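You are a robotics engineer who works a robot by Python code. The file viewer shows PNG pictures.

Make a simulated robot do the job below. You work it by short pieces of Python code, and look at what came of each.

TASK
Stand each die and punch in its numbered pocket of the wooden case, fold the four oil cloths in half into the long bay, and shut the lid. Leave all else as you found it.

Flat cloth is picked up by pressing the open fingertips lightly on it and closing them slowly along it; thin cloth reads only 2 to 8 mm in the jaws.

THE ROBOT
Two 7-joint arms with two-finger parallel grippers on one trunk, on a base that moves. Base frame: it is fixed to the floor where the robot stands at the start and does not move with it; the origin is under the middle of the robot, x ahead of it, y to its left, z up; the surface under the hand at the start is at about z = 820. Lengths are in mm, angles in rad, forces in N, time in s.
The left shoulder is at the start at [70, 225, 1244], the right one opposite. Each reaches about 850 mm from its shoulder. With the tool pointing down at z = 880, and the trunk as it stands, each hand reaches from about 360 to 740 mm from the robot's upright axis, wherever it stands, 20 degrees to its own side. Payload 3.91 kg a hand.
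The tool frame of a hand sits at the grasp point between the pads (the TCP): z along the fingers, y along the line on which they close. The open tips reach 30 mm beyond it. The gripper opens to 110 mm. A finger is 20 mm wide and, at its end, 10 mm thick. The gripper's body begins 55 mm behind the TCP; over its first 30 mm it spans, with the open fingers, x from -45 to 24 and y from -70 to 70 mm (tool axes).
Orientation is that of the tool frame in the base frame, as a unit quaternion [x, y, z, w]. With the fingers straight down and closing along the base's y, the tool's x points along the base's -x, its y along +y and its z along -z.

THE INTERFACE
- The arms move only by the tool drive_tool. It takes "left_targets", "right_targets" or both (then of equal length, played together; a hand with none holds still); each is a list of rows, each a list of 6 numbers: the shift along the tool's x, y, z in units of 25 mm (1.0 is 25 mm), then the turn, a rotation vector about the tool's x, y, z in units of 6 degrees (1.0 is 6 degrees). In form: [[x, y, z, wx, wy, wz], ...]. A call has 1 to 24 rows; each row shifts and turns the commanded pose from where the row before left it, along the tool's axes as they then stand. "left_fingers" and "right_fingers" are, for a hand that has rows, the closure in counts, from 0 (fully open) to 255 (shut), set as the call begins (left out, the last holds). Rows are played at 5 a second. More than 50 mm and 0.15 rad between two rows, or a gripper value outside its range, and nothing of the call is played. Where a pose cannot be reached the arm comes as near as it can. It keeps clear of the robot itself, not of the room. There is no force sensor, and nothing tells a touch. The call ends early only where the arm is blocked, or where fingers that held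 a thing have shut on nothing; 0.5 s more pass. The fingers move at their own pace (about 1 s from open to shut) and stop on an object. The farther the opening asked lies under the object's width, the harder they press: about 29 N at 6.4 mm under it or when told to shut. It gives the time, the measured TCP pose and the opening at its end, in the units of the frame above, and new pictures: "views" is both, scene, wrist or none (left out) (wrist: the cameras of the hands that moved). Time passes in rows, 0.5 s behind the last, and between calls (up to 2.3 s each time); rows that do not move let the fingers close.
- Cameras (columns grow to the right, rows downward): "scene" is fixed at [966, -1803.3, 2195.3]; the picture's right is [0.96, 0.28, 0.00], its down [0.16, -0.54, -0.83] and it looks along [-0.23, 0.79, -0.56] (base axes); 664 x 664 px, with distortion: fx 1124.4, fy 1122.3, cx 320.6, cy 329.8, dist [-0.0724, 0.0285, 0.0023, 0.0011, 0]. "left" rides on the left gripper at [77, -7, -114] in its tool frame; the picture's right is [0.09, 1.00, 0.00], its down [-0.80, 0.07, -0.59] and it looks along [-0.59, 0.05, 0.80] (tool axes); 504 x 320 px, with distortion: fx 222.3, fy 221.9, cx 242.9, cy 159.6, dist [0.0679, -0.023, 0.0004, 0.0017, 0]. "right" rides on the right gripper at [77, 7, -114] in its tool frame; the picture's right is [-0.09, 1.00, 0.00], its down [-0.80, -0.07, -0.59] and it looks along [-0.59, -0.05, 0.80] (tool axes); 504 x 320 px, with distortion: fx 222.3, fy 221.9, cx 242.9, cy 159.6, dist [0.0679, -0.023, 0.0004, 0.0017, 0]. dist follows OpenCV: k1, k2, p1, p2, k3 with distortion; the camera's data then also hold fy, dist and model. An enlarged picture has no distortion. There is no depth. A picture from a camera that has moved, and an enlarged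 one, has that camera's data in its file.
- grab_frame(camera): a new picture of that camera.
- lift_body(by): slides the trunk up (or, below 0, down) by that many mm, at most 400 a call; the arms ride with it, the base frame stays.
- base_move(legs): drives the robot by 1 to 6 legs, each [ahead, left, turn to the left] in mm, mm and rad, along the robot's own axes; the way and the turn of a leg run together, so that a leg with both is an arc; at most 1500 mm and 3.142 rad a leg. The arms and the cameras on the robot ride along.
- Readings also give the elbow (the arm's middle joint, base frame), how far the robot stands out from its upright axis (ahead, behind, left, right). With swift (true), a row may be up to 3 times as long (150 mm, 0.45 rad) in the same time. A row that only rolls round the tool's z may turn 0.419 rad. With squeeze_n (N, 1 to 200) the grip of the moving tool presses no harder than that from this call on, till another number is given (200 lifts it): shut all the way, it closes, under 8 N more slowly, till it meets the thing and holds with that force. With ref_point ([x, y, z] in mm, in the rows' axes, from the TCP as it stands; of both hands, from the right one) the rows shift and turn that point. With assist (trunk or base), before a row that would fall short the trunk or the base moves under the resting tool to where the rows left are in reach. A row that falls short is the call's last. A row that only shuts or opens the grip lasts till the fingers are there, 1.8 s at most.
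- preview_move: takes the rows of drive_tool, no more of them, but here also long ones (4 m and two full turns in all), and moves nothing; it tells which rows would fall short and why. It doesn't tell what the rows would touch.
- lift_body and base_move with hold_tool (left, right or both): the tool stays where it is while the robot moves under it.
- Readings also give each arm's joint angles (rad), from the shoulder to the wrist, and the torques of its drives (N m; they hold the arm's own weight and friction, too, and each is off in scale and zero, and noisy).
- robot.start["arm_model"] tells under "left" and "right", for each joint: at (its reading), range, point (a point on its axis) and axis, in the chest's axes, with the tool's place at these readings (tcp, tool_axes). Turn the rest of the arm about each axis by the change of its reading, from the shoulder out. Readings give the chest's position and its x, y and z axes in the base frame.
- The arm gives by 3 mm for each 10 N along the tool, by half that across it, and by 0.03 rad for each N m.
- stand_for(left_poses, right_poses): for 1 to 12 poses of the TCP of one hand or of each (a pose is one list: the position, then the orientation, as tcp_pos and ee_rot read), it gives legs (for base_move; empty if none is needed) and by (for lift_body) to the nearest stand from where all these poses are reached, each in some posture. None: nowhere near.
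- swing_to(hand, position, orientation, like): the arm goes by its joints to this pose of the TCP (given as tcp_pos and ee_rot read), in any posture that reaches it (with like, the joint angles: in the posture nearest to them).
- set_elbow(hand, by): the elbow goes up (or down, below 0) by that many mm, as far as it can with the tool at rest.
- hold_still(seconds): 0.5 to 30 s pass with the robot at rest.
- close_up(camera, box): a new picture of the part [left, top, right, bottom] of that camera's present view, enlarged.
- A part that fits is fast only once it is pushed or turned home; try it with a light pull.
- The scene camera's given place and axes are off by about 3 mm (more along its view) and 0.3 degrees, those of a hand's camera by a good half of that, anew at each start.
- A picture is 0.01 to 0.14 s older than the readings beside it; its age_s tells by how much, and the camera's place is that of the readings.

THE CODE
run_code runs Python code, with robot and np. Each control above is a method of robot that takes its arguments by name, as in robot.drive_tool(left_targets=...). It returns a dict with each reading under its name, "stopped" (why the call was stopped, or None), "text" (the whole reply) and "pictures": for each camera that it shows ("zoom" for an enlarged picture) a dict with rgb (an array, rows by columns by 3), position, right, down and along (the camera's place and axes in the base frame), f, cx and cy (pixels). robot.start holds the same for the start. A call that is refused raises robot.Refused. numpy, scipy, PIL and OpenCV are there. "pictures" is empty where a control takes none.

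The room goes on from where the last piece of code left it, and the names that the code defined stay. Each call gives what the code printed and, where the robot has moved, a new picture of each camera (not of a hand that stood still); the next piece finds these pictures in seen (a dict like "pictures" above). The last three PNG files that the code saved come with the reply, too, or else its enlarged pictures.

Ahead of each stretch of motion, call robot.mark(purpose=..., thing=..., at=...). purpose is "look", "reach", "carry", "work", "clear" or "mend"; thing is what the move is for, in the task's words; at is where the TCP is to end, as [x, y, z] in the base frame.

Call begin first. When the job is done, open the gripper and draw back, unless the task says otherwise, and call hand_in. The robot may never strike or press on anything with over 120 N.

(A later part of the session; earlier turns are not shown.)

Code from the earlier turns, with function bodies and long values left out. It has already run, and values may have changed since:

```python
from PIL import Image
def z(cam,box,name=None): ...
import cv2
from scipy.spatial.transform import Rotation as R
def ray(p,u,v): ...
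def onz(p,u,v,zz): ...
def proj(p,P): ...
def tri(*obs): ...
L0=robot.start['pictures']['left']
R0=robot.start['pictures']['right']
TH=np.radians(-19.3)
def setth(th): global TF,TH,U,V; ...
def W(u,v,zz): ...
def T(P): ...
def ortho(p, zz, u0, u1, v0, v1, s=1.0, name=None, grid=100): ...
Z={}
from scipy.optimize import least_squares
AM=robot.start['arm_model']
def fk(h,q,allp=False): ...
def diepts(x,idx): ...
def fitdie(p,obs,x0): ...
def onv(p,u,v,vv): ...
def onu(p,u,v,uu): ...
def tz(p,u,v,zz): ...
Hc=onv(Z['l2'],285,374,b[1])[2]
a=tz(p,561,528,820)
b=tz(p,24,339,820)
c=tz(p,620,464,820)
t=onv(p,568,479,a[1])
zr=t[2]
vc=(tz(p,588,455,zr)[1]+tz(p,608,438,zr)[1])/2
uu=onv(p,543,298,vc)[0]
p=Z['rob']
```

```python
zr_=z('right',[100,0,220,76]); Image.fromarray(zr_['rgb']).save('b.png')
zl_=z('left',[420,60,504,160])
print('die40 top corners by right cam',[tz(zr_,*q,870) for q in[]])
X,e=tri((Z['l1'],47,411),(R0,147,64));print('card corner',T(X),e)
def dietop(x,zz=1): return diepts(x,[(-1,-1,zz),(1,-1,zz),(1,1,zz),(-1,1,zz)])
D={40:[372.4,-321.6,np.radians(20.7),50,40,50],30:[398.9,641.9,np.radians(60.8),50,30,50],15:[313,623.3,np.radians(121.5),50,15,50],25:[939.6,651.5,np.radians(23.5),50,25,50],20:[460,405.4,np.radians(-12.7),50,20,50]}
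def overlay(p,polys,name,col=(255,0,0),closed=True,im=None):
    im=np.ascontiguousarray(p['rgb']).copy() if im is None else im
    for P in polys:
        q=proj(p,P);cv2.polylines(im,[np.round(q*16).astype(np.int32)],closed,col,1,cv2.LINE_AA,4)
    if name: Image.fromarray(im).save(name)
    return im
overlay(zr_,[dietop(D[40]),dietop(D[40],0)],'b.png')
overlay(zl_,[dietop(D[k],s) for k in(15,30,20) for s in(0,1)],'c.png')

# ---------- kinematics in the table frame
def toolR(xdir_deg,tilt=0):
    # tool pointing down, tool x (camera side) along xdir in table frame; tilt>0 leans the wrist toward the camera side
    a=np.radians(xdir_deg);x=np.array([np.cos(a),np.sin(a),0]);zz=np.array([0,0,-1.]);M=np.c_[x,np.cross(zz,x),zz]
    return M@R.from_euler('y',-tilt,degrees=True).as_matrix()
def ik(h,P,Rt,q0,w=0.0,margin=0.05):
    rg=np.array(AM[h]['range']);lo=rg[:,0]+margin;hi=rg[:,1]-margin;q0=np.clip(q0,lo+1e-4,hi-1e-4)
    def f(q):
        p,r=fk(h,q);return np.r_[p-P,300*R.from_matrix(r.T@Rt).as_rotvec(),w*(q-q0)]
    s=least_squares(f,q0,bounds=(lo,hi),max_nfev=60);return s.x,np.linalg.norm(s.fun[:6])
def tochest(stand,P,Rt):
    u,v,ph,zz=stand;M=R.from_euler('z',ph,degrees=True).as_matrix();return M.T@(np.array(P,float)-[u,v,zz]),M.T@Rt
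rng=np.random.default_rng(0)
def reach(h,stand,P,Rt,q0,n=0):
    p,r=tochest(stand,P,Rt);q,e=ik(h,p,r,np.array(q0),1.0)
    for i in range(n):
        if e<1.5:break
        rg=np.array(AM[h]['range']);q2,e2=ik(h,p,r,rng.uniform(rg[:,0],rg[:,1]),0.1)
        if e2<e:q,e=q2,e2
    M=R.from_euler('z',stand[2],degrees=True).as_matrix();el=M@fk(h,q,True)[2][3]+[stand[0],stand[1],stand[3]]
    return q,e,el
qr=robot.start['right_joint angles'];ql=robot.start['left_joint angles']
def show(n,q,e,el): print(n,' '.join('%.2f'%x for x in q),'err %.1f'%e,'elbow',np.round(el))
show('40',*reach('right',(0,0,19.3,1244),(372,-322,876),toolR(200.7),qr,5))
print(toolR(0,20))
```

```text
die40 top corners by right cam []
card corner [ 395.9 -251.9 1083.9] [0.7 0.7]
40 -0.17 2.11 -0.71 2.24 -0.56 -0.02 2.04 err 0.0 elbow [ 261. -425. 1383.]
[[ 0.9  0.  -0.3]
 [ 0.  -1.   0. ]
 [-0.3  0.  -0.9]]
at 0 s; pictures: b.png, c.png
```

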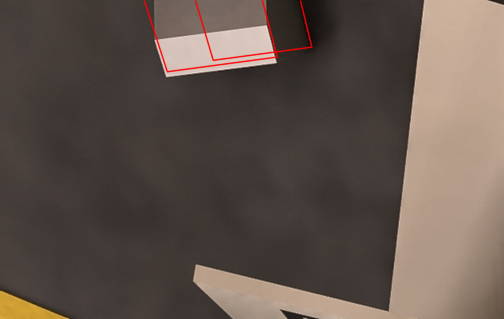

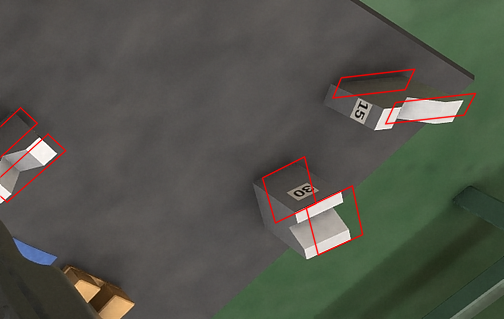

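```python
PK={'d40':(823.8,169.8),'d30':(824.3,104.5),'d25':(824.4,46),'d20':(824.4,-7.4),'d15':(824.9,-55.6),'p40':(693.6,162.1),'p30':(694.7,82.2),'p20':(694.5,12.7),'p15':(694.9,-49.7)}
PU={20:548.2,40:611.7,15:673.7,30:730.8}
for st in[(1160,330,215,1200),(1180,300,205,1200)]:
    print(st);q=qr
    for n,P,xd in[('pk40',(824,170,884),0),('pk40h',(824,170,980),0),('25',(940,651,876),23.5),('25h',(940,651,980),23.5),('pk25',(824,46,884),0),('30',(399,642,876),60.8),('30h',(399,642,980),60.8),('pk30',(824,104,884),0),('20',(460,405,876),-12.7),('20h',(460,405,980),-12.7),('pk20',(824,-7,884),0),
       ('pu30',(731,565,900),0),('pu30',(731,565,900),90),('pu20',(548,565,900),0),('pu20',(548,565,900),90),('pp40',(694,162,904),90),('pp15',(694,-50,904),90),('pp15',(694,-50,904),0)]:
        q,e,el=reach('right',st,P,toolR(xd),q,3);show(n,q,e,el)
    show('L pk15',*reach('left',st,(825,-56,884),toolR(0),ql,5))
show('L 15',*reach('left',(300,1130,-90,1244),(313,623,876),toolR(121.5),ql,5))
```

```text
(1160, 330, 215, 1200)
pk40 -1.10 2.52 0.94 2.23 -0.95 0.09 -2.58 err 63.6 elbow [ 696.  475. 1305.]
pk40h -1.10 2.52 1.25 2.21 -1.24 0.27 -2.52 err 35.8 elbow [ 698.  474. 1311.]
25 0.50 1.13 -2.52 2.46 -1.42 -1.96 -2.61 err 136.3 elbow [ 781.  662. 1071.]
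25h 1.94 0.77 1.25 2.46 1.42 0.30 1.63 err 54.7 elbow [ 698.  549. 1281.]
pk25 -1.10 2.52 0.93 1.87 -0.90 0.36 2.95 err 229.7 elbow [ 696.  476. 1305.]
30 1.64 0.83 2.47 0.50 1.04 0.83 2.72 err 0.0 elbow [ 687.  550. 1200.]
30h 1.94 0.79 2.27 0.58 1.19 0.94 2.81 err 0.0 elbow [ 692.  548. 1261.]
pk30 0.11 -0.07 -0.56 1.91 0.00 -1.96 1.18 err 33.8 elbow [955. 419. 906.]
20 0.52 0.23 0.46 1.36 -0.13 -1.93 0.44 err 0.0 elbow [801. 445. 959.]
20h 2.22 0.14 2.46 1.39 0.67 0.79 -2.35 err 0.0 elbow [ 746.  379. 1367.]
pk20 0.42 -0.31 -0.58 1.45 -0.00 -1.96 1.26 err 5.1 elbow [927. 317. 950.]
pu30 1.17 2.07 -1.47 2.33 -1.26 -0.03 2.45 err 0.0 elbow [ 916.  764. 1252.]
pu30 1.07 2.08 -1.40 2.34 -1.21 -0.02 0.89 err 0.0 elbow [ 913.  761. 1265.]
pu20 0.20 1.60 -0.36 1.59 -1.42 0.03 2.19 err 0.3 elbow [ 791.  710. 1208.]
pu20 -0.18 1.81 -0.19 1.64 -1.18 0.21 0.72 err 0.0 elbow [ 784.  696. 1265.]
pp40 -1.10 2.52 0.90 1.90 -1.00 0.22 1.84 err 42.1 elbow [ 695.  476. 1305.]
pp15 1.71 -0.34 -2.37 0.60 -1.12 0.76 1.68 err 0.0 elbow [ 816.  222. 1224.]
pp15 1.24 -0.31 -0.20 0.29 -1.35 -1.47 2.31 err 0.0 elbow [ 807.  238. 1128.]
L pk15 1.64 0.50 -1.84 1.57 -1.34 0.06 2.03 err 0.0 elbow [1086. -154. 1213.]
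(1180, 300, 205, 1200)
pk40 1.20 0.56 -1.43 1.75 -1.42 -0.22 2.95 err 100.1 elbow [ 741.  499. 1107.]
pk40h 1.78 0.46 -1.76 1.67 -1.42 0.35 2.95 err 126.2 elbow [ 730.  463. 1256.]
25 1.53 0.37 1.88 2.46 1.42 -0.24 1.92 err 8.3 elbow [ 725.  473. 1183.]
25h 1.86 0.37 1.40 2.46 1.42 0.29 1.87 err 41.2 elbow [ 736.  479. 1282.]
pk25 1.43 -0.10 -1.65 0.99 -1.42 0.02 2.95 err 82.9 elbow [ 781.  304. 1157.]
30 1.22 0.67 0.22 0.12 0.00 -1.42 -1.32 err 1.0 elbow [ 741.  550. 1140.]
30h 1.16 0.65 0.26 0.50 0.01 -1.75 -1.33 err 0.0 elbow [ 744.  549. 1125.]
pk30 2.27 -0.26 -2.52 1.81 -0.35 0.45 -2.26 err 0.0 elbow [ 855.  296. 1373.]
20 0.93 0.26 0.52 0.72 -1.29 -1.85 1.42 err 0.0 elbow [ 771.  450. 1042.]
20h -1.10 2.52 0.67 1.06 -1.18 0.62 2.62 err 14.6 elbow [ 747.  527. 1301.]
pk20 0.47 -0.35 -0.71 1.37 0.18 -1.95 1.05 err 0.0 elbow [948. 311. 960.]
pu30 2.54 0.28 2.45 2.24 0.19 0.26 2.91 err 0.0 elbow [ 828.  486. 1427.]
pu30 2.37 0.11 2.35 2.23 0.47 0.24 1.44 err 0.0 elbow [ 811.  425. 1405.]
pu20 1.67 1.26 -1.83 1.34 -1.42 0.07 2.09 err 0.0 elbow [ 807.  680. 1207.]
pu20 1.76 1.25 -1.96 1.35 -1.38 0.11 0.54 err 0.0 elbow [ 806.  679. 1215.]
pp40 1.62 0.40 -1.75 1.51 -1.42 0.06 1.55 err 0.0 elbow [ 726.  443. 1212.]
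pp15 1.73 -0.35 -2.23 0.71 -1.10 0.62 1.62 err 28.1 elbow [ 826.  251. 1232.]
pp15 1.61 -0.35 -1.95 0.55 -1.32 0.35 2.95 err 29.2 elbow [ 827.  248. 1205.]
L pk15 1.55 0.69 -1.72 1.71 -1.42 -0.03 2.15 err 0.0 elbow [1069. -197. 1193.]
L 15 1.91 -0.11 -2.52 1.41 -0.63 0.47 -2.58 err 0.0 elbow [ 483.  778. 1328.]
at 0 s; pictures: none, as the robot has not moved
```

```python
import matplotlib
matplotlib.use('Agg')
import matplotlib.pyplot as plt
RG=np.array(AM['left']['range'])
_q4=np.linspace(0.15,2.7,400)
def _w5(q4): return np.stack([21-21*np.cos(q4)+285*np.sin(q4),-300-21*np.sin(q4)-285*np.cos(q4)],-1)
_w=_w5(_q4);_d=np.hypot(*_w.T);_g=_w[:,0]*np.cos(_q4)+_w[:,1]*np.sin(_q4)
MIR=np.diag([1.,-1,1])
def allik(h,P,Rt,npsi=72):
    """all solutions along the self motion, chest frame. returns q (n,7), elbow(n,3)"""
    P=np.array(P,float)
    if h=='right': P=MIR@P;Rt=MIR@Rt@MIR
    Sh=np.array([67,225.,0]);zt=Rt[:,2];W6=P-190*zt-Sh
    psi=np.linspace(-np.pi,np.pi,npsi,endpoint=False);q6=np.linspace(-2.05,2.05,83)
    # zero pose: tool x=-X?, handled through axis6 in tool frame
    a6=np.cos(psi)[:,None]*Rt[:,0]+np.sin(psi)[:,None]*Rt[:,1]
    def ev(a6,q6):
        c=np.cross(a6,zt);d=np.cos(q6)[...,None]*zt-np.sin(q6)[...,None]*c
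        a5=np.cross(a6,d);W5=W6-75*d;L=np.linalg.norm(W5,axis=-1)
        g=np.interp(-L,-_d,_g,left=np.nan,right=np.nan)
        return (a5*W5).sum(-1)-g,d,a5,W5,L
    F=ev(a6[:,None,:],np.broadcast_to(q6,(npsi,83)))[0]
    i,j=np.nonzero(F[:,:-1]*F[:,1:]<0)
    if len(i)==0: return np.zeros((0,7)),np.zeros((0,3))
    t=F[i,j]/(F[i,j]-F[i,j+1]);Q6=q6[j]+t*(q6[1]-q6[0]);A6=a6[i]
    _,d,a5,W5,L=ev(A6,Q6);Q4=np.interp(-L,-_d,_q4)
    w=_w5(Q4);wl=np.c_[w[:,0],0*Q4,w[:,1]];al=np.c_[np.cos(Q4),0*Q4,np.sin(Q4)]
    def fr(a,b):
        a=a/np.linalg.norm(a,axis=1)[:,None];c=np.cross(a,b);c/=np.linalg.norm(c,axis=1)[:,None];return np.stack([a,np.cross(c,a),c],-1)
    Ru=fr(W5,a5)@fr(wl,al).transpose(0,2,1)
    f=np.einsum('nij,nj->ni',Ru,np.c_[np.sin(Q4),0*Q4,-np.cos(Q4)])
    Q5=np.arctan2((np.cross(f,d)*a5).sum(1),(f*d).sum(1))
    ok=np.isfinite(Ru).all((1,2));Ru=Ru[ok];Q4=Q4[ok];Q5=Q5[ok];Q6=Q6[ok];A6=A6[ok]
    if not ok.any(): return np.zeros((0,7)),np.zeros((0,3))
    e=R.from_matrix(Ru).as_euler('YXZ');Q1=-e[:,0];Q2=e[:,1];Q3=e[:,2]
    y0=A6*Y0S;Q7=np.arctan2(np.cross(y0,Rt[:,1])@(-zt),y0@Rt[:,1])
    wr=lambda a:(a+np.pi)%(2*np.pi)-np.pi
    q=np.r_[np.c_[Q1,Q2,Q3,Q4,Q5,Q6,Q7],np.c_[wr(Q1+np.pi),wr(np.pi-Q2),wr(Q3+np.pi),Q4,Q5,Q6,Q7]]
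    el=Ru@np.array([21,0,-300.])+Sh;el=np.r_[el,el]
    if h=='right': el=el@MIR
    return q,el
print(np.round(fk('left',np.zeros(7))[1],2),np.round(fk('right',np.zeros(7))[1],2))
Y0S=-1 if fk('left',np.zeros(7))[1][1,1]>0 else 1
def marg(q,n=7): return np.minimum(q-RG[:,0],RG[:,1]-q)[...,:n].min(-1)
for h in('left','right'):
    q0=np.array(robot.start[h+'_joint angles']);P,Rt=fk(h,q0);q,el=allik(h,P,Rt,360);k=np.argmin(np.abs(q-q0).sum(1));print(np.round(q[k],2).tolist(),q0.tolist(),el[k])
fig,ax=plt.subplots(3,4,figsize=(16,12))
xs=np.arange(0,800,30);ys=np.arange(-800,400,30)
for c,dz in enumerate((-250,-340,-430,-520)):
    M=np.full((3,len(xs),len(ys)),np.nan)
    for i,x in enumerate(xs):
        for j,y in enumerate(ys):
            q,el=allik('right',(x,y,dz),toolR(180),48)
            if len(q)==0: continue
            m=marg(q,6)
            fam=[(q[:,5]>-0.6)&(q[:,2]>-1.3)&(q[:,1]>1.3)&(q[:,2]<1.6),(q[:,2]<-1.3),(q[:,5]<-0.6)&(np.abs(q[:,2])<1.3)]
            for k in range(3):
                if (fam[k]&(m>0)).any(): M[k,i,j]=m[fam[k]].max()
    for k in range(3):
        ax[k,c].imshow(M[k],origin='lower',extent=(ys[0]-15,ys[-1]+15,xs[0]-15,xs[-1]+15),vmin=0,vmax=0.6);ax[k,c].invert_xaxis();ax[k,c].set_title('%s dz %d'%(['C up-out','B up q3<0','A down'][k],dz));ax[k,c].grid()
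plt.tight_layout();plt.savefig('a.png',dpi=70);plt.close()
```

```text
Traceback (most recent call last):
  File "code13", line 1, in <module>
    import matplotlib
ModuleNotFoundError: No module named 'matplotlib'
at 0 s; pictures: none, as the robot has not moved
```

```python
RG=np.array(AM['left']['range'])
_q4=np.linspace(0.15,2.7,400)
def _w5(q4): return np.stack([21-21*np.cos(q4)+285*np.sin(q4),-300-21*np.sin(q4)-285*np.cos(q4)],-1)
_w=_w5(_q4);_d=np.hypot(*_w.T);_g=_w[:,0]*np.cos(_q4)+_w[:,1]*np.sin(_q4)
MIR=np.diag([1.,-1,1])
def allik(h,P,Rt,npsi=72):
    P=np.array(P,float)
    if h=='right': P=MIR@P;Rt=MIR@Rt@MIR
    Sh=np.array([67,225.,0]);zt=Rt[:,2];W6=P-190*zt-Sh
    psi=np.linspace(-np.pi,np.pi,npsi,endpoint=False);q6=np.linspace(-2.05,2.05,83)
    a6=np.cos(psi)[:,None]*Rt[:,0]+np.sin(psi)[:,None]*Rt[:,1]
    def ev(a6,q6):
        c=np.cross(a6,zt);d=np.cos(q6)[...,None]*zt-np.sin(q6)[...,None]*c
        a5=np.cross(a6,d);W5=W6-75*d;L=np.linalg.norm(W5,axis=-1)
        g=np.interp(-L,-_d,_g,left=np.nan,right=np.nan)
        return (a5*W5).sum(-1)-g,d,a5,W5,L
    F=ev(a6[:,None,:],np.broadcast_to(q6,(npsi,83)))[0]
    i,j=np.nonzero(F[:,:-1]*F[:,1:]<0)
    if len(i)==0: return np.zeros((0,7)),np.zeros((0,3))
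    t=F[i,j]/(F[i,j]-F[i,j+1]);Q6=q6[j]+t*(q6[1]-q6[0]);A6=a6[i]
    _,d,a5,W5,L=ev(A6,Q6);Q4=np.interp(-L,-_d,_q4)
    w=_w5(Q4);wl=np.c_[w[:,0],0*Q4,w[:,1]];al=np.c_[np.cos(Q4),0*Q4,np.sin(Q4)]
    def fr(a,b):
        a=a/np.linalg.norm(a,axis=1)[:,None];c=np.cross(a,b);c/=np.linalg.norm(c,axis=1)[:,None];return np.stack([a,np.cross(c,a),c],-1)
    Ru=fr(W5,a5)@fr(wl,al).transpose(0,2,1)
    f=np.einsum('nij,nj->ni',Ru,np.c_[np.sin(Q4),0*Q4,-np.cos(Q4)])
    Q5=np.arctan2((np.cross(f,d)*a5).sum(1),(f*d).sum(1))
    ok=np.isfinite(Ru).all((1,2));Ru=Ru[ok];Q4=Q4[ok];Q5=Q5[ok];Q6=Q6[ok];A6=A6[ok]
    if not ok.any(): return np.zeros((0,7)),np.zeros((0,3))
    e=R.from_matrix(Ru).as_euler('YXZ');Q1=-e[:,0];Q2=e[:,1];Q3=e[:,2]
    y0=A6*Y0S;Q7=np.arctan2(np.cross(y0,Rt[:,1])@(-zt),y0@Rt[:,1])
    wr=lambda a:(a+np.pi)%(2*np.pi)-np.pi
    q=np.r_[np.c_[Q1,Q2,Q3,Q4,Q5,Q6,Q7],np.c_[wr(Q1+np.pi),wr(np.pi-Q2),wr(Q3+np.pi),Q4,Q5,Q6,Q7]]
    el=Ru@np.array([21,0,-300.])+Sh;el=np.r_[el,el]
    if h=='right': el=el@MIR
    return q,el
print(np.round(fk('left',np.zeros(7))[1],2),np.round(fk('right',np.zeros(7))[1],2))
Y0S=-1 if fk('left',np.zeros(7))[1][1,1]>0 else 1
def marg(q,n=7): return np.minimum(q-RG[:,0],RG[:,1]-q)[...,:n].min(-1)
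for h in('left','right'):
    q0=np.array(robot.start[h+'_joint angles']);P,Rt=fk(h,q0);q,el=allik(h,P,Rt,360);k=np.argmin(np.abs(q-q0).sum(1));print(np.round(q[k],2).tolist(),q0.tolist(),el[k])
xs=np.arange(780,0,-60);ys=np.arange(300,-800,-60)
for c,dz in enumerate((-260,-360,-460,-540)):
    print('dz',dz,' (right arm) cols y',ys[0],'..',ys[-1],' C | B | A')
    for i,x in enumerate(xs):
        s=['','','']
        for j,y in enumerate(ys):
            q,el=allik('right',(x,y,dz),toolR(180),48)
            m=marg(q,6) if len(q) else np.zeros(0)
            fam=[(q[:,5]>-0.6)&(q[:,2]>-1.3)&(q[:,1]>1.3)&(q[:,2]<1.6),(q[:,2]<-1.3),(q[:,5]<-0.6)&(np.abs(q[:,2])<1.3)]
            for k in range(3):
                s[k]+=('%d'%min(9,m[fam[k]].max()*10) if (fam[k]&(m>0)).any() else '.')
        print('%4d'%x,' | '.join(s))
```

```text
[[-1. -0.  0.]
 [-0.  1. -0.]
 [-0. -0. -1.]] [[-1.  0.  0.]
 [ 0.  1. -0.]
 [-0. -0. -1.]]
[2.85, -0.07, -2.4, 1.62, -0.44, 1.22, -2.83] [2.84, -0.084, -2.403, 1.607, -0.431, 1.223, -2.819] [168.8 188.9 280.7]
[0.11, 2.29, 0.31, 2.35, -1.26, 0.77, 2.55] [0.122, 2.318, 0.276, 2.34, -1.222, 0.778, 2.543] [  63.9 -446.4  203.5]
dz -260  (right arm) cols y 300 .. -780  C | B | A
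 780 ................... | ................... | ...................
 720 ................... | ................... | ........23.........
 660 ................... | .......1111........ | .....121001233.....
 600 ................... | ....0222221121..... | ....000.....0033...
 540 ..........011110... | ....233222111110... | ..............013..
 480 .........01233321.. | ...12333211101010.. | ...............013.
 420 ........0133334431. | ..0133331100.0.00.. | ................02.
 360 ........02233444441 | ..023432120........ | .................03
 300 ........00012334454 | ..0233110.......... | ..................1
 240 ............0233455 | ...1310..........1. | ..................0
 180 .............122345 | ...010.........1224 | ..................0
 120 ................... | ....0.........01245 | ...................
  60 ................... | ...............0135 | ...................
dz -360  (right arm) cols y 300 .. -780  C | B | A
 780 ................... | ................... | ...................
 720 ................... | ................... | ...................
 660 ................... | .......0111........ | .....12344444......
 600 ................... | .....133333332..... | ....01211112244....
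 540 ............0...... | ....133333332230... | ....011100011134...
 480 ..........001110... | ...12343332222231.. | ...01000000001124..
 420 .........00233320.. | ...134333221221220. | ...100000000000124.
 360 .........114566530. | ..02343322001...12. | ..00000000000000134
 300 .........022355564. | ..01233210..2023121 | ..00000000000000124
 240 ..........012355663 | ..00231000.10344432 | ..00000000000000013
 180 ............1234467 | .000020....01345563 | .000000....00000012
 120 ............0122346 | .000000.....0233457 | .00..00.....00..002
  60 ............01...00 | .00000......0123456 | .....0.......0...01
dz -460  (right arm) cols y 300 .. -780  C | B | A
 780 ................... | ................... | ...................
 720 ................... | ................... | ...................
 660 ................... | ................... | .......2343........
 600 ................... | ......2344342...... | .....134455554.....
 540 ................... | ....03344444442.... | ....12333334455....
 480 ................... | ...0234444444444... | ...01233333334463..
 420 ................... | ...13344434444444.. | ...12322222233346..
 360 ...........03033... | ..0233433435244553. | ..0232233332223355.
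 300 ...........345444.. | ..0133334442...5550 | ..13223333333223452
 240 ...........3457885. | ..122333323.4676663 | .022233333332223355
 180 ...........2346777. | .022233221.23567886 | .022333221212222346
 120 ...........12466687 | .132332110113466787 | .022333211100222302
  60 ...........12452333 | .132332100012456785 | ..12232100100122102
dz -540  (right arm) cols y 300 .. -780  C | B | A
 780 ................... | ................... | ...................
 720 ................... | ................... | ...................
 660 ................... | ................... | ...................
 600 ................... | ........110........ | ......234554.......
 540 ................... | .....134555552..... | ....0244556675.....
 480 ................... | ....13455555664.... | ...0234455566672...
 420 ................... | ...1344445556665... | ...13444445556671..
 360 ................... | ...23445555666665.. | ..023455544445666..
 300 ............6666... | ..0234445567777773. | ..1345555443345674.
 240 ...........676686.. | ..1234455553248285. | .02355655555434566.
 180 ...........5621077. | .02433454445..7097. | ..2455554443334467.
 120 ...........01229.8. | .02456543334.480182 | ..0156543332332224.
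  60 ..............10.5. | .035565433325689693 | ..0112443331322223.
at 0 s; pictures: none, as the robot has not moved
```

```python
def best(h,st,P,Rt,fam='BA',n=6,npsi=36,full=False):
    p,r=tochest(st,P,Rt);q,el=allik(h,p,r,npsi)
    if len(q)==0: return (-1,None,None) if full else -1
    f={'C':(q[:,5]>-0.6)&(q[:,2]>-1.3)&(q[:,1]>1.3)&(q[:,2]<1.6),'B':(q[:,2]<-1.0),'A':(q[:,5]<-0.6)&(np.abs(q[:,2])<1.3)}
    ok=np.zeros(len(q),bool)
    for k in fam: ok|=f[k]
    m=np.where(ok,marg(q,n),-1);k=np.argmax(m)
    if full:
        M=R.from_euler('z',st[2],degrees=True).as_matrix();return m[k],q[k],M@el[k]+[st[0],st[1],st[3]]
    return m[k]
def rect(st,x0,x1,y0,y1):
    M=R.from_euler('z',st[2],degrees=True).as_matrix()[:2,:2];return np.array([[x0,y0],[x1,y0],[x1,y1],[x0,y1]])@M.T+st[:2]
def boxdist(st,pt,hx=265,hy=265):
    M=R.from_euler('z',st[2],degrees=True).as_matrix()[:2,:2];d=np.abs(M.T@(np.array(pt)-st[:2]))-[hx,hy];return np.linalg.norm(np.maximum(d,0))+min(0,d.max())
tasks=[(399,642,876),(460,405,876),(824,170,884),(824,-7,884),(940,651,876),(548,565,900),(731,565,900),(694,162,904),(694,-50,904),(399,642,950),(824,-7,950),(694,-50,970)]
res=[]
for u in(1100,1130,1160,1190):
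  for v in(150,200,250,300,350):
    for ph in(180,190,200,210,220):
      st=np.array([u,v,ph,0.])
      cc=rect(st,-170,-40,-85,85)[:,0].min()-1085; lc=min(boxdist(st,p_) for p_ in[(1035,640),(990,640),(700,640)])
      if cc<35 or lc<50: continue
      for zz in(1260,1320):
        st[3]=zz;m=[best('right',st,P,toolR(0),'B',npsi=24) for P in tasks]
        res.append((min(m),st.copy(),cc,lc,m))
res.sort(key=lambda r:-r[0])
for r in res[:12]: print('%.2f'%r[0],r[1],round(r[2]),round(r[3]),' '.join('%.2f'%x for x in r[4]))
res.sort(key=lambda r:-min(r[4][:4]+r[4][9:11]))
print()
for r in res[:12]: print('%.2f'%r[0],r[1],round(r[2]),round(r[3]),' '.join('%.2f'%x for x in r[4]))
```

```text
-0.10 [1160.  300.  220. 1260.] 51 76 -0.04 0.36 0.10 0.34 0.16 0.24 0.25 0.29 0.27 -0.10 0.26 0.32
-0.16 [1160.  300.  220. 1320.] 51 76 -0.16 0.48 0.38 0.39 0.07 0.30 0.38 0.18 0.31 0.15 0.33 0.28
-0.23 [1130.  250.  210. 1320.] 37 120 -0.23 0.40 0.36 0.28 0.35 0.00 0.42 0.19 0.27 -0.15 0.27 0.27
-0.24 [1160.  300.  210. 1260.] 67 92 -0.21 0.36 0.34 0.17 0.10 0.14 0.31 0.26 0.00 -0.24 0.23 0.04
-0.29 [1130.  300.  200. 1260.] 54 87 -0.22 0.32 0.35 -0.02 0.04 -0.01 -0.09 0.35 -0.29 -0.16 0.02 -0.25
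-0.34 [1190.  350.  220. 1260.] 81 57 -0.16 0.34 0.37 0.27 0.06 -0.34 0.16 0.21 -0.11 -0.24 0.32 0.03
-0.34 [1130.  250.  210. 1260.] 37 120 -0.09 0.37 0.10 0.29 0.21 -0.34 0.26 0.33 0.26 -0.10 0.26 0.30
-0.35 [1130.  300.  210. 1320.] 37 77 0.14 0.41 0.41 0.21 0.23 -0.35 0.34 0.31 -0.04 0.25 0.18 0.05
-0.39 [1130.  200.  210. 1260.] 37 164 -0.20 0.18 0.23 0.27 0.35 0.05 0.38 0.09 0.39 -0.39 0.41 0.28
-0.45 [1160.  250.  220. 1260.] 51 114 -0.18 0.15 0.21 0.25 0.23 0.48 0.30 0.06 0.37 -0.45 0.30 0.33
-0.54 [1100.  250.  190. 1260.] 40 130 -0.42 0.38 0.39 0.04 0.11 0.17 -0.54 0.34 -0.35 -0.23 -0.01 -0.29
-1.00 [1100.  150.  180. 1260.] 55 225 -1.00 0.33 0.22 0.09 0.37 0.23 -0.35 0.43 -0.08 -1.00 0.01 -0.07

-0.35 [1130.  300.  210. 1320.] 37 77 0.14 0.41 0.41 0.21 0.23 -0.35 0.34 0.31 -0.04 0.25 0.18 0.05
-1.00 [1130.  300.  210. 1260.] 37 77 0.28 0.27 0.21 0.17 0.08 -1.00 0.22 0.38 0.04 0.09 0.23 0.09
-0.34 [1130.  250.  210. 1260.] 37 120 -0.09 0.37 0.10 0.29 0.21 -0.34 0.26 0.33 0.26 -0.10 0.26 0.30
-0.10 [1160.  300.  220. 1260.] 51 76 -0.04 0.36 0.10 0.34 0.16 0.24 0.25 0.29 0.27 -0.10 0.26 0.32
-0.16 [1160.  300.  220. 1320.] 51 76 -0.16 0.48 0.38 0.39 0.07 0.30 0.38 0.18 0.31 0.15 0.33 0.28
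-1.00 [1100.  300.  190. 1260.] 40 81 -0.21 0.30 0.26 -0.12 -0.01 0.28 -0.44 0.28 -1.00 -0.11 -0.15 -0.48
-0.29 [1130.  300.  200. 1260.] 54 87 -0.22 0.32 0.35 -0.02 0.04 -0.01 -0.09 0.35 -0.29 -0.16 0.02 -0.25
-0.23 [1130.  250.  210. 1320.] 37 120 -0.23 0.40 0.36 0.28 0.35 0.00 0.42 0.19 0.27 -0.15 0.27 0.27
-0.24 [1160.  300.  210. 1260.] 67 92 -0.21 0.36 0.34 0.17 0.10 0.14 0.31 0.26 0.00 -0.24 0.23 0.04
-0.34 [1190.  350.  220. 1260.] 81 57 -0.16 0.34 0.37 0.27 0.06 -0.34 0.16 0.21 -0.11 -0.24 0.32 0.03
-0.39 [1130.  200.  210. 1260.] 37 164 -0.20 0.18 0.23 0.27 0.35 0.05 0.38 0.09 0.39 -0.39 0.41 0.28
-1.00 [1130.  250.  200. 1260.] 54 134 -0.41 0.36 0.37 0.10 0.14 0.25 -1.00 0.27 -0.03 -0.26 0.14 0.01
at 0 s; pictures: none, as the robot has not moved
```

```python
from scipy.spatial.transform import Slerp
ST=dict(robot.start)
def upd(r):
    for k,v in r.items():
        if k not in('pictures',): ST[k]=v
    return r
def pose(h): return T(ST[h+'_tcp_pos']),TF.T@R.from_quat(ST[h+'_ee_rot']).as_matrix()
def stand():
    x,y,a=ST['robot x, y, heading'];p=T([x,y,0]);return np.array([p[0],p[1],np.degrees(a-TH),ST['chest position'][2]])
def desc(h):
    P,M=pose(h);zt=M[:,2]
    return '%s P %s xdir %.2f z-axis (%.3f %.3f) grip %.1f q %s elbow %s'%(h,P,np.degrees(np.arctan2(M[1,0],M[0,0])),zt[0],zt[1],ST[h+'_grip_width'],' '.join('%.2f'%x for x in ST[h+'_joint angles']),np.round(T(ST[h+'_elbow'])))
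def dense(P0,R0,wps,blend=60):
    Ps=[np.array(P0,float)]+[np.array(w[0],float) for w in wps];Rs=[R0]
    for w in wps: Rs.append(Rs[-1] if len(w)<2 or w[1] is None else w[1])
    n=len(wps);Ls=[max(np.linalg.norm(Ps[i+1]-Ps[i]),1e-6) for i in range(n)]
    ts=np.linspace(0,n,n*200+1);P=np.array([np.interp(ts,np.arange(n+1),[p[k] for p in Ps]) for k in range(3)]).T
    for i in range(1,n):
        b=wps[i-1][2] if len(wps[i-1])>2 else blend
        if b<=0: continue
        fa=min(b/Ls[i-1],0.5);fb=min(b/Ls[i],0.5);A=Ps[i]+(Ps[i-1]-Ps[i])*fa;B=Ps[i]+(Ps[i+1]-Ps[i])*fb
        m=(ts>=i-fa)&(ts<=i+fb);s=np.where(ts[m]<i,(ts[m]-(i-fa))/fa/2,0.5+(ts[m]-i)/fb/2)[:,None]
        P[m]=(1-s)**2*A+2*s*(1-s)*Ps[i]+s*s*B
    return P,Slerp(np.arange(n+1),R.from_matrix(np.array(Rs)))(ts)
def cost(P,Rr,v,w):
    return np.maximum(np.linalg.norm(np.diff(P,axis=0),axis=1)/v,(Rr[:-1].inv()*Rr[1:]).magnitude()/w)+1e-9
def prof(tot,ra=1.5,rb=2.0,n=None):
    if n is None: n=max(2,int(np.ceil(tot+(ra+rb)/2)))
    t=np.linspace(0,n,n*50+1);vv=np.minimum(1,np.minimum(t/ra,(n-t)/rb));s=np.r_[0,np.cumsum((vv[1:]+vv[:-1])/2)];return (s/s[-1]*tot)[50::50]
def rowsof(P0,R0,Ps,Rs):
    rows=[]
    for P,M in zip(Ps,Rs):
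        rows.append(np.r_[R0.T@(P-P0)/25,np.degrees(R.from_matrix(R0.T@M).as_rotvec())/6].tolist());P0,R0=P,M
    return rows
def sample(P,Rr,c,s):
    cs=np.r_[0,np.cumsum(c)];ix=np.interp(s,cs,np.arange(len(cs)))
    Pp=np.array([np.interp(ix,np.arange(len(P)),P[:,k]) for k in range(3)]).T
    return Pp,Slerp(np.arange(len(P)),Rr)(np.clip(ix,0,len(P)-1)).as_matrix()
def plan(left=None,right=None,v=44,w=0.135,blend=60,sync=False,start=None,ra=1.5,rb=2.0):
    d={};out={}
    for h,wp in(('left',left),('right',right)):
        if wp is None: continue
        P0,R0=(start or {}).get(h) or pose(h);P,Rr=dense(P0,R0,wp,blend);d[h]=(P0,R0,P,Rr,cost(P,Rr,v,w))
    if sync and len(d)==2:
        c=np.maximum(d['left'][4],d['right'][4]);d={h:x[:4]+(c,) for h,x in d.items()}
    n=max(len(prof(x[4].sum(),ra,rb)) for x in d.values())
    for h,(P0,R0,P,Rr,c) in d.items():
        Pp,Rp=sample(P,Rr,c,prof(c.sum(),ra,rb,n));out[h]=dict(rows=rowsof(P0,R0,Pp,Rp),P=Pp,R=Rp)
    return out
def cnt(wd): return int(np.clip(round(255*(1-wd/110)),0,255))
def pv(pl):
    kw={}
    for h,x in pl.items():
        n=len(x['rows'])
        if n<=24: kw[h+'_targets']=x['rows']
        else:
            ix=np.round(np.linspace(0,n-1,24)).astype(int);kw[h+'_targets']=rowsof(*pose(h),x['P'][ix],x['R'][ix])
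    r=robot.preview_move(**kw);print('rows',n,'|',r['text'][:900]);return r
def run(pl,lf=None,rf=None,views='none',quiet=False,**kw):
    n=len(next(iter(pl.values()))['rows']);k=int(np.ceil(n/24));cuts=np.round(np.linspace(0,n,k+1)).astype(int)
    for a,b in zip(cuts[:-1],cuts[1:]):
        args={h+'_targets':x['rows'][a:b] for h,x in pl.items()}
        if lf is not None and 'left' in pl: args['left_fingers']=cnt(lf)
        if rf is not None and 'right' in pl: args['right_fingers']=cnt(rf)
        if views!='none' and b==n: args['views']=views
        r=upd(robot.drive_tool(**args,**kw))
        if r['stopped']: print('STOPPED',r['stopped']);break
    if not quiet:
        for h,x in pl.items():
            P,M=pose(h);print('t %.1f'%ST['clock'],desc(h),'| miss',P-x['P'][-1],np.degrees(R.from_matrix(M@x['R'][-1].T).as_rotvec()))
    return r
def grip(lf=None,rf=None,**kw):
    args={}
    if lf is not None: args.update(left_targets=[[0]*6],left_fingers=cnt(lf))
    if rf is not None: args.update(right_targets=[[0]*6],right_fingers=cnt(rf))
    r=upd(robot.drive_tool(**args,**kw));print('grip L %.1f R %.1f'%(ST['left_grip_width'],ST['right_grip_width']),r['stopped']);return r
def mark(purpose,thing,P): robot.mark(purpose=purpose,thing=thing,at=[float(x) for x in W(*P)])
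print(desc('left'));print(desc('right'));print(stand())
G40=toolR(200.7,10);g40=np.array([372.4+1.5,-321.6,854])-22*G40[:,2]
h40=g40-65*G40[:,2]
pl=plan(right=[((345,-345,1130),toolR(200,3)),(h40+[-8,-4,40],G40),(h40,G40)],blend=90);print(pl['right']['P']);r=pv(pl);print(r.keys())
```

```text
left P [ 428.2  118.2 1238. ] xdir -160.59 z-axis (-0.003 0.001) grip 110.0 q 2.84 -0.08 -2.40 1.61 -0.43 1.22 -2.82 elbow [ 101.  234. 1524.]
right P [ 409.7 -172.1 1152.9] xdir -160.59 z-axis (-0.001 0.002) grip 110.0 q 0.12 2.32 0.28 2.34 -1.22 0.78 2.54 elbow [ 206. -395. 1453.]
[   2.7   -1.9   19.2 1243.8]
[[ 404.8 -185.1 1151.2]
 [ 391.4 -221.  1146.4]
 [ 376.7 -260.2 1141.2]
 [ 362.5 -298.4 1131.1]
 [ 351.3 -328.8 1105.1]
 [ 348.1 -338.5 1064.9]
 [ 350.  -335.  1022.9]
 [ 353.  -331.   981.1]
 [ 357.7 -328.   950. ]
 [ 359.8 -326.9  939.7]]
rows 10 | every row is in reach
dict_keys(['stopped', 'text', 'every row is in reach', 'pictures'])
at 0 s; pictures: scene
```

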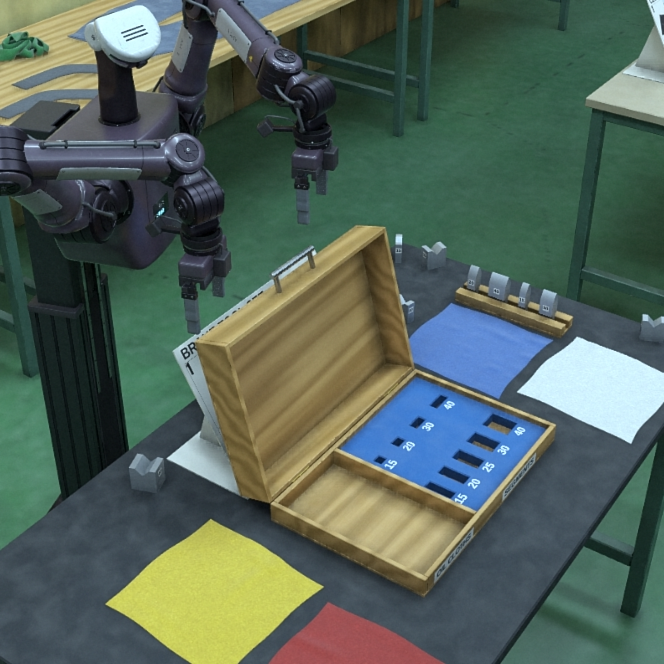

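```python
mark('reach','die 40',g40)
r=run(pl,rf=66)
def zc(cam,P,half,name=None):
    p=robot.grab_frame(camera=cam)['pictures'][cam];c=proj(p,W(*P))[0];hh,ww=p['rgb'].shape[:2]
    hx=half;hy=half*hh/ww
    x0=int(np.clip(c[0]-hx,0,ww-2*hx));y0=int(np.clip(c[1]-hy,0,hh-2*hy))
    return z(cam,[x0,y0,int(x0+2*hx),int(y0+2*hy)],name)
zz_=zc('right',(372,-322,850),70)
overlay(zz_,[dietop(D[40]),dietop(D[40],0)],'a.png')
```

```text
t 2.5 right P [ 359.1 -326.7  939.9] xdir -159.54 z-axis (0.165 0.060) grip 65.5 q 0.92 2.22 -1.40 2.44 -0.87 -0.07 1.79 elbow [ 102. -469. 1346.] | miss [-0.7  0.3  0.2] [-0.1 -0.1 -0.3]
at 2 s; pictures: scene, right, a.png
```

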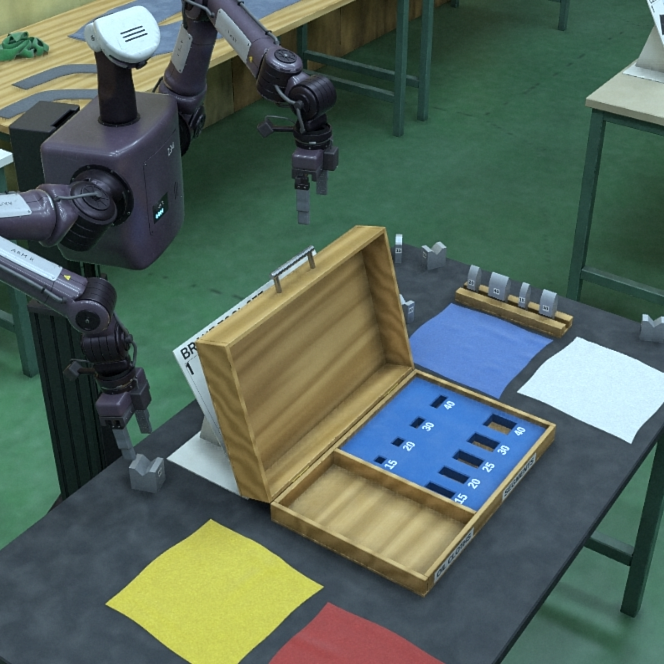

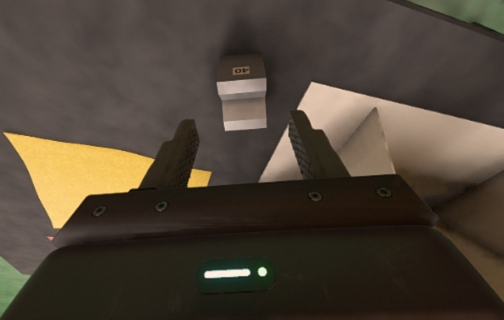

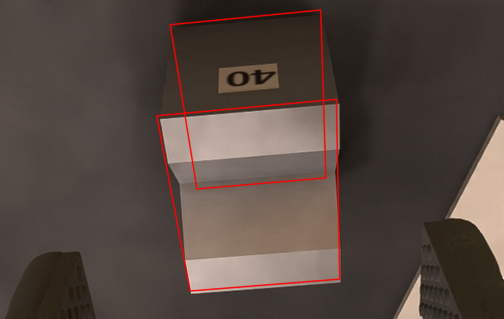

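```python
from scipy.ndimage import map_coordinates, gaussian_filter
def prism(prof,t):
    # profile in (x,z), counter-clockwise; extruded along y by t. returns edges (a,b,n1,n2)
    E=[];n=len(prof);N=[]
    for i in range(n):
        a=np.array(prof[i],float);b=np.array(prof[(i+1)%n],float);d=b-a;N.append(np.array([d[1],0,-d[0]])/np.linalg.norm(d))
    for i in range(n):
        a=prof[i];b=prof[(i+1)%n]
        E.append((np.array([a[0],-t/2,a[1]]),np.array([a[0],t/2,a[1]]),N[i-1],N[i]))
        for s in(-1,1): E.append((np.array([a[0],s*t/2,a[1]]),np.array([b[0],s*t/2,b[1]]),N[i],np.array([0,s,0.])))
    return E
DIEP=[(-25,0),(25,0),(25,50),(14,50),(0,36),(-14,50),(-25,50)]
def inpoly(prof,X):
    x,zz=X[...,0],X[...,2];c=np.zeros(x.shape,bool);n=len(prof)
    for i in range(n):
        (x1,z1),(x2,z2)=prof[i],prof[(i+1)%n]
        if z1!=z2: c^=((z1>zz)!=(z2>zz))&(x<(x2-x1)*(zz-z1)/(z2-z1)+x1)
    return c
def vispts(prof,t,cam,step=2.0):
    pts=[];tan=[]
    for a,b,n1,n2 in prism(prof,t):
        L=np.linalg.norm(b-a);k=max(2,int(L/step))
        for s in np.linspace(0.15,0.85,k):
            X=a+s*(b-a);d=cam-X;d/=np.linalg.norm(d)
            if max(d@n1,d@n2)<0.03: continue
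            Y=X+np.arange(1.5,90,1.0)[:,None]*d
            if (inpoly(prof,Y)&(np.abs(Y[:,1])<t/2)).any(): continue
            pts.append(X);tan.append((b-a)/L)
    return np.array(pts),np.array(tan)
def edgefit(pics,model,x0,rng_=(10,5,3),prior=None,name=None,thr=1.2,mask=None):
    # model(x,p)->(pts,tan) in table frame (fixed point set given by sets), x params
    x=np.array(x0,float);ims=[gaussian_filter(p['rgb'].astype(float),(1,1,0)) for p in pics]
    for rg in rng_:
        obs=[]
        for p,im in zip(pics,ims):
            f=model(x,p);P,Tn=f(x);q=proj(p,P@TF.T);q2=proj(p,(P+0.5*Tn)@TF.T);t=q2-q;t/=np.linalg.norm(t,axis=1)[:,None];n=np.c_[-t[:,1],t[:,0]]
            s=np.arange(-rg-1,rg+1.01,0.25);prof_=0
            for o in(-2,0,2):
                Q=q[:,None]+s[None,:,None]*n[:,None]+o*t[:,None]
                prof_=prof_+np.stack([map_coordinates(im[...,c],[Q[...,1],Q[...,0]],order=1,mode='nearest') for c in range(3)],-1)/3
            g=np.linalg.norm(prof_[:,4:]-prof_[:,:-4],axis=-1);ss=s[2:-2];gw=g*np.exp(-0.5*(ss/(rg*0.9))**2);k=gw.argmax(1)
            # climb to the true local maximum
            for _ in range(6):
                kk=np.clip(k[:,None]+[-1,0,1],0,len(ss)-1);k=kk[np.arange(len(k)),np.take_along_axis(g,kk,1).argmax(1)]
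            gm=g[np.arange(len(k)),k];hh,ww=im.shape[:2]
            ok=(gm>thr)&(k>0)&(k<len(ss)-1)&(q[:,0]>3)&(q[:,0]<ww-3)&(q[:,1]>3)&(q[:,1]<hh-3)
            if mask is not None: ok&=mask(P,q,p)
            obs.append((p,f,ok,q+ss[k][:,None]*n,n,np.minimum(1,gm/6)))
        def res(y):
            r=[(((proj(p,f(y)[0]@TF.T)-e)*n).sum(1)*w)[ok] for p,f,ok,e,n,w in obs]
            if prior is not None: r.append((y-np.array(x0))*np.array(prior))
            return np.concatenate(r)
        s_=least_squares(res,x,loss='cauchy',f_scale=max(0.5,rg/6));x=s_.x
    if name:
        o=[]
        for p,f,ok,e,n,w in obs:
            im=np.ascontiguousarray(p['rgb']).copy();im=cv2.resize(im,None,fx=1.5,fy=1.5,interpolation=cv2.INTER_CUBIC)
            for a,g in zip(proj(p,f(x)[0]@TF.T),ok): cv2.circle(im,tuple(np.round((a*1.5+0.25)*16).astype(int).tolist()),14,(255,0,0) if g else (0,0,255),-1,cv2.LINE_AA,4)
            o.append(im)
        wd=max(i.shape[1] for i in o);Image.fromarray(np.vstack([np.pad(i,((0,0),(0,wd-i.shape[1]),(0,0))) for i in o])).save(name)
    return x,np.median(np.abs(s_.fun)),len(s_.fun)
def partR(x):
    M=R.from_euler('z',x[3],degrees=True).as_matrix()
    return M@R.from_euler('xy',x[4:6],degrees=True).as_matrix() if len(x)>4 else M
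def partmodel(prof,t):
    def model(x,p):
        P,Tn=vispts(prof,t,partR(x).T@(T(p['position'])-x[:3]))
        return lambda y:(P@partR(y).T+y[:3],Tn@partR(y).T)
    return model
x,e,n=edgefit([zz_],partmodel(DIEP,40),[372.4,-321.6,820,20.7],name='a.png');print(x,e,n)
x2,e,n=edgefit([zz_],partmodel(DIEP,40),[372.4,-321.6,820,20.7],prior=[0,0,50,0]);print(x2,e,n)
x3,e,n=edgefit([Z['d40']],partmodel(DIEP,40),[372.4,-321.6,820,20.7],prior=[0,0,50,0],name='b.png');print(x3,e,n)
```

```text
[ 373.2 -320.9  820.    20.3] 0.2437544018075533 226
[ 373.2 -320.9  820.    20.3] 0.24585601283530856 230
[ 372.3 -321.8  820.    20.5] 0.24419559061592117 280
at 2 s; pictures: a.png, b.png
```

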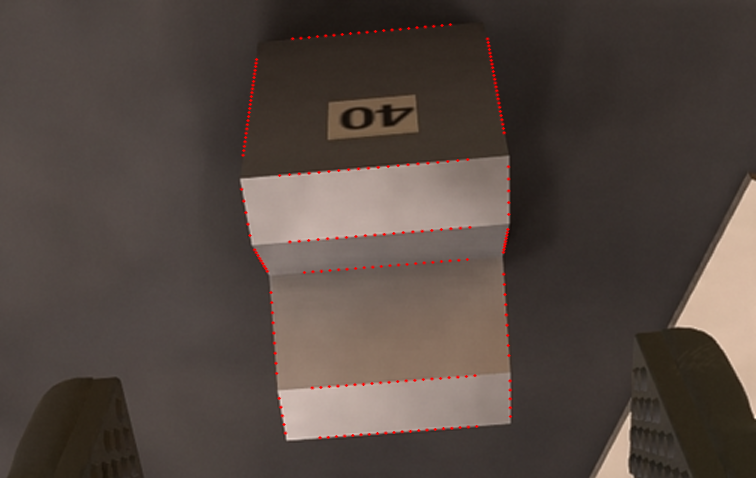

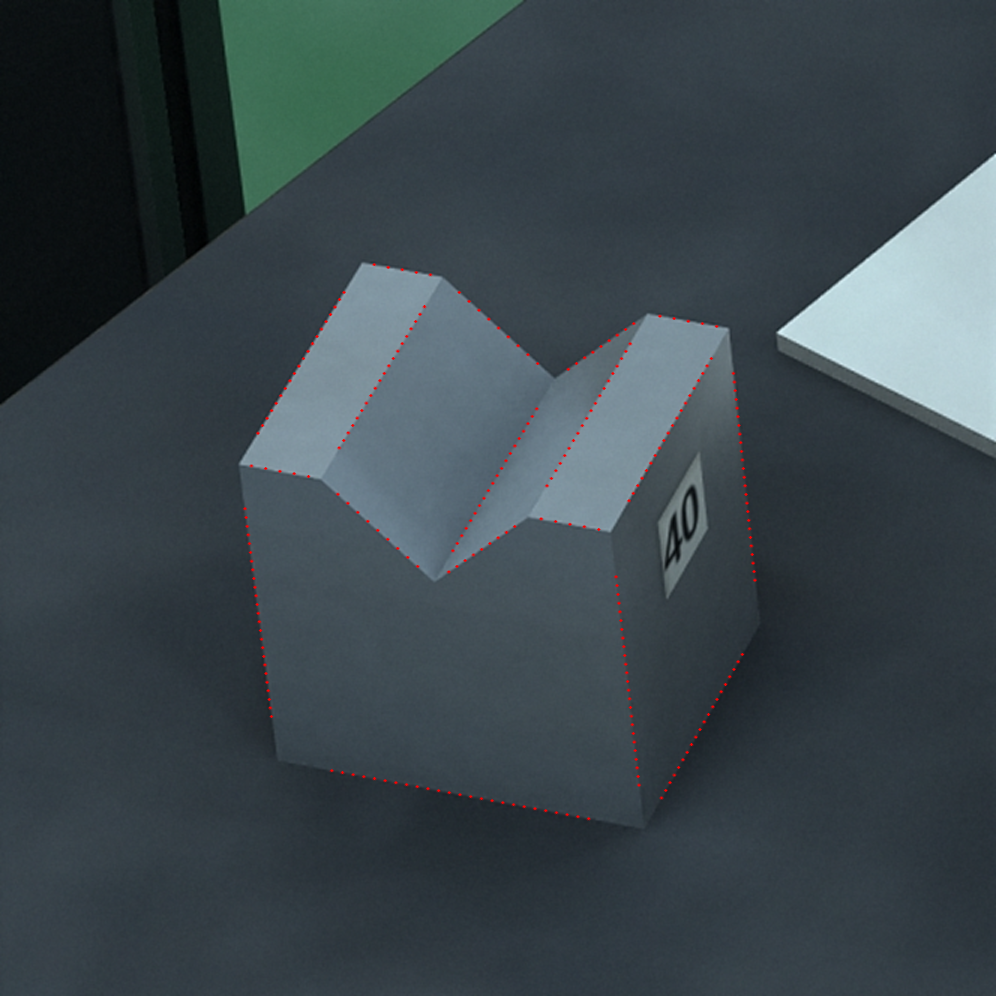

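```python
G40=toolR(200.4,10);g40=np.array([373.2,-320.9,854])-22*G40[:,2]
pl=plan(right=[(g40,G40)],v=30)
r=run(pl)
grip(rf=0)
print(desc('right'))
zz_=zc('right',(373,-321,848),80)
x,e,n=edgefit([zz_],partmodel(DIEP,40),[373.2,-320.9,820,20.3,0,0],name='a.png',prior=[0,0,0,0,.3,.3]);print(x,e,n)
def inhand(h,x):
    P,M=pose(h);return M.T@(x[:3]-P),M.T@partR(x)
IH={'right':inhand('right',x)};print(IH['right'][0],np.round(IH['right'][1],3).tolist())
```

```text
t 3.9 right P [ 369.6 -323.3  875.6] xdir -159.56 z-axis (0.160 0.062) grip 65.5 q 0.85 2.02 -1.55 2.31 -0.71 -0.21 1.74 elbow [ 152. -481. 1318.] | miss [ 0.  -1.1 -0.1] [0.1 0.2 0.1]
grip L 110.0 R 40.0 None
right P [ 369.8 -322.4  875.8] xdir -159.44 z-axis (0.159 0.060) grip 40.0 q 0.85 2.02 -1.55 2.31 -0.72 -0.21 1.75 elbow [ 153. -480. 1318.]
[ 373.3 -321.3  820.    20.4   -0.4   -0.1] 0.06521884417014073 216
[ 5.9 -0.2 55.6] [[-0.986, -0.001, -0.168], [-0.002, 1.0, 0.006], [0.168, 0.007, -0.986]]
at 5 s; pictures: scene, right, a.png
```

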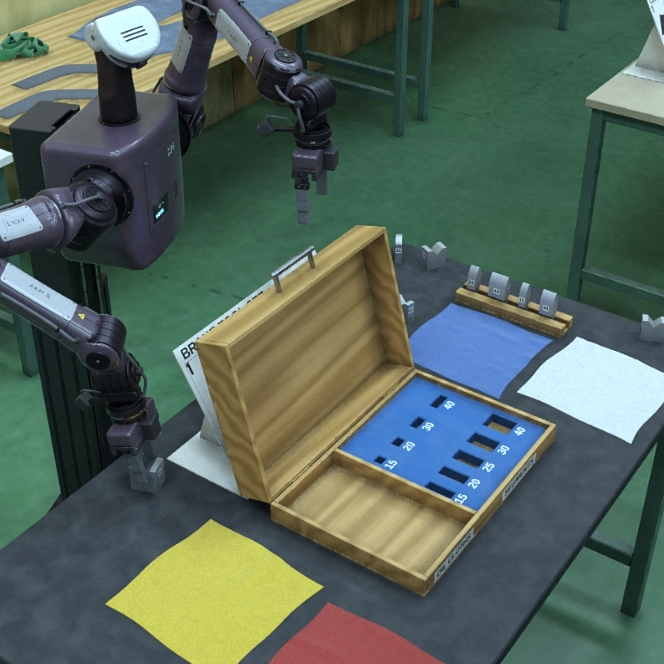

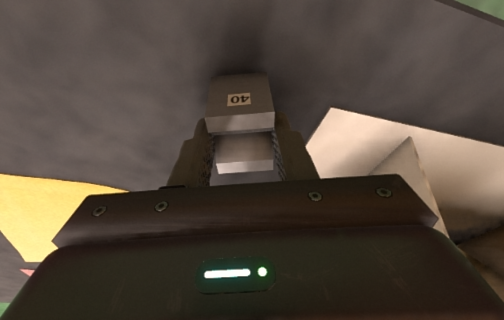

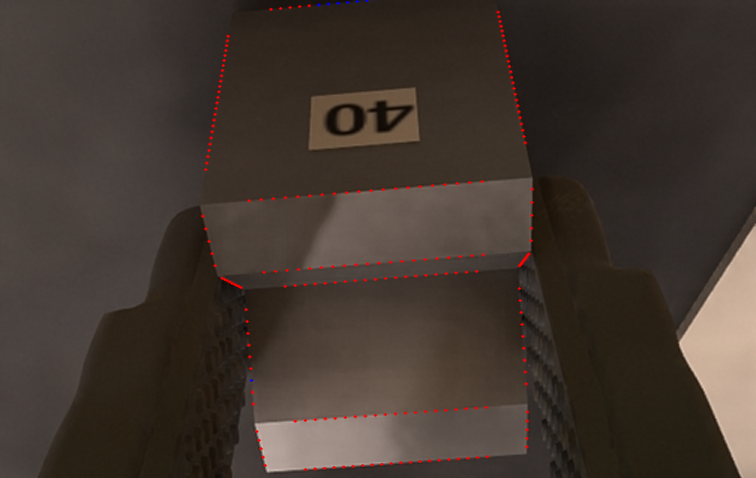

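```python
P,M=pose('right')
pl=plan(right=[(P+[-4,-3,50],M),((365,-385,1000),M)],blend=50);r=pv(pl)
def twist(a,b):
    th=np.radians(b[2]-a[2]);d=R.from_euler('z',a[2],degrees=True).as_matrix()[:2,:2].T@(np.array(b[:2],float)-a[:2])
    if abs(th)>1e-6:
        Vm=np.array([[np.sin(th),-(1-np.cos(th))],[1-np.cos(th),np.sin(th)]])/th;d=np.linalg.solve(Vm,d)
    return [float(d[0]),float(d[1]),float(th)]
def legs(*sts):
    a=stand();out=[]
    for b in sts:
        b=np.array(b,float);b[2]=a[2]+(b[2]-a[2]+180)%360-180;out.append(twist(a,b));a=b
    return out
print(legs((-120,100,0),(-130,660,0),(300,1120,-90)))
q=R.from_matrix(TF@toolR(121.5)).as_quat()
print(robot.stand_for(left_poses=[list(W(313,623,876))+list(q)])['text'])
q=R.from_matrix(TF@toolR(0)).as_quat()
print(robot.stand_for(right_poses=[list(W(*P_))+list(q) for P_ in[(824,170,884),(824,-7,884),(399,642,876),(460,405,876)]])['text'])
print(robot.stand_for(right_poses=[list(W(*P_))+list(q) for P_ in[(1000,-600,884),(1000,-300,884),(900,-450,876)]])['text'])
```

```text
rows 6 | every row is in reach
[[-104.4562637639707, 121.40771447223003, -0.3348485456349056], [-10.0, 560.0, 0.0], [-23.561944901923415, 699.004365423729, -1.5707963267948966]]
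legs: []
by: 0.0
legs: [[225.0, 225.0, 0.0], [0.0, 0.0, 0.262]]
by: -100.0
legs: [[75.0, -450.0, 0.0], [0.0, 0.0, 0.524]]
by: -100.0
at 5 s; pictures: scene
```

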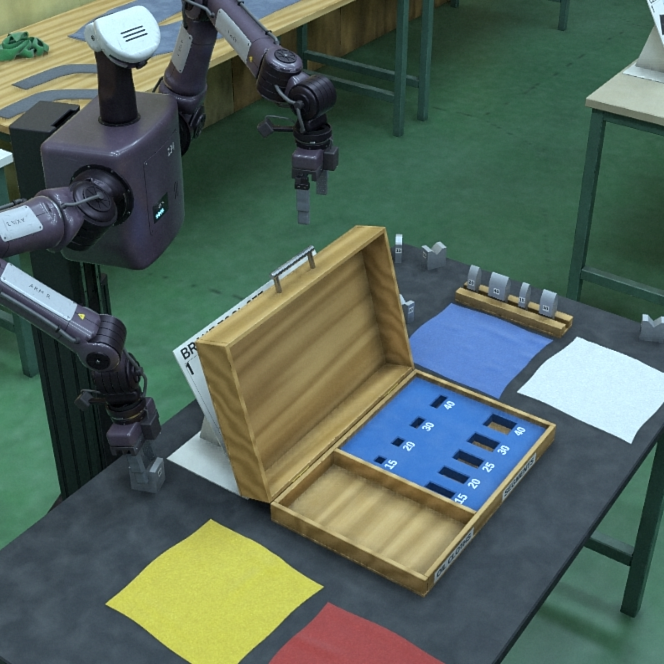

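```python
mark('carry','die 40',(824,170,884))
r=run(pl)
if not r['stopped'] and ST['right_grip_width']>38:
    mark('reach','die 15',(313,623,876))
    r=upd(robot.base_move(legs=legs((-120,100,0),(-130,660,0),(300,1120,-90))));print(r['text']);print(stand());print(desc('left'));print(desc('right'))
```

```text
t 7.4 right P [ 363.6 -385.5 1000.8] xdir -159.44 z-axis (0.159 0.060) grip 40.0 q 0.95 2.40 -1.26 2.36 -0.98 0.20 1.66 elbow [  54. -448. 1370.] | miss [-1.4 -0.5  0.8] [ 0. -0. -0.]
clock: 15.4
left_tcp_pos: [476.8, 549.7, 1237.9]
left_ee_rot: [0.821, 0.571, 0.001, 0.0]
left_grip_width: 110.0
left_joint angles: [2.836, -0.087, -2.405, 1.602, -0.431, 1.227, -2.82]
left_joint torques: [13.0, 9.05, 0.77, -6.44, 0.07, -0.05, -0.04]
left_elbow: [773.0, 727.0, 1523.0]
right_tcp_pos: [131.2, 920.5, 1000.3]
right_ee_rot: [0.811, 0.579, -0.069, 0.048]
right_grip_width: 40.0
right_joint angles: [0.951, 2.398, -1.267, 2.354, -0.981, 0.199, 1.655]
right_joint torques: [0.84, 8.11, 7.86, -2.07, 0.71, -0.22, 0.05]
right_elbow: [278.0, 1198.0, 1369.0]
trunk travel left (down, up): [-739.0, 201.0]
robot x, y, heading: [660.2, 952.7, -1.923]
stands out: [490.0, 260.0, 280.0, 540.0]
chest position: [656.6, 953.1, 1243.5]
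chest axes: [[-0.3481, -0.9375, -0.002], [0.9375, -0.3481, 0.0015], [-0.0021, -0.0014, 1.0]]
cut short: leg 3
[ 308.2 1117.4  -90.9 1243.5]
left P [ 268.3  676.4 1237.9] xdir 88.94 z-axis (0.001 0.002) grip 110.0 q 2.84 -0.09 -2.40 1.60 -0.43 1.23 -2.82 elbow [ 489.  942. 1523.]
right P [-180.4  912.1 1000.3] xdir 90.36 z-axis (-0.001 -0.168) grip 40.0 q 0.95 2.40 -1.27 2.35 -0.98 0.20 1.66 elbow [-134. 1223. 1369.]
at 15 s; pictures: scene, right, left
```

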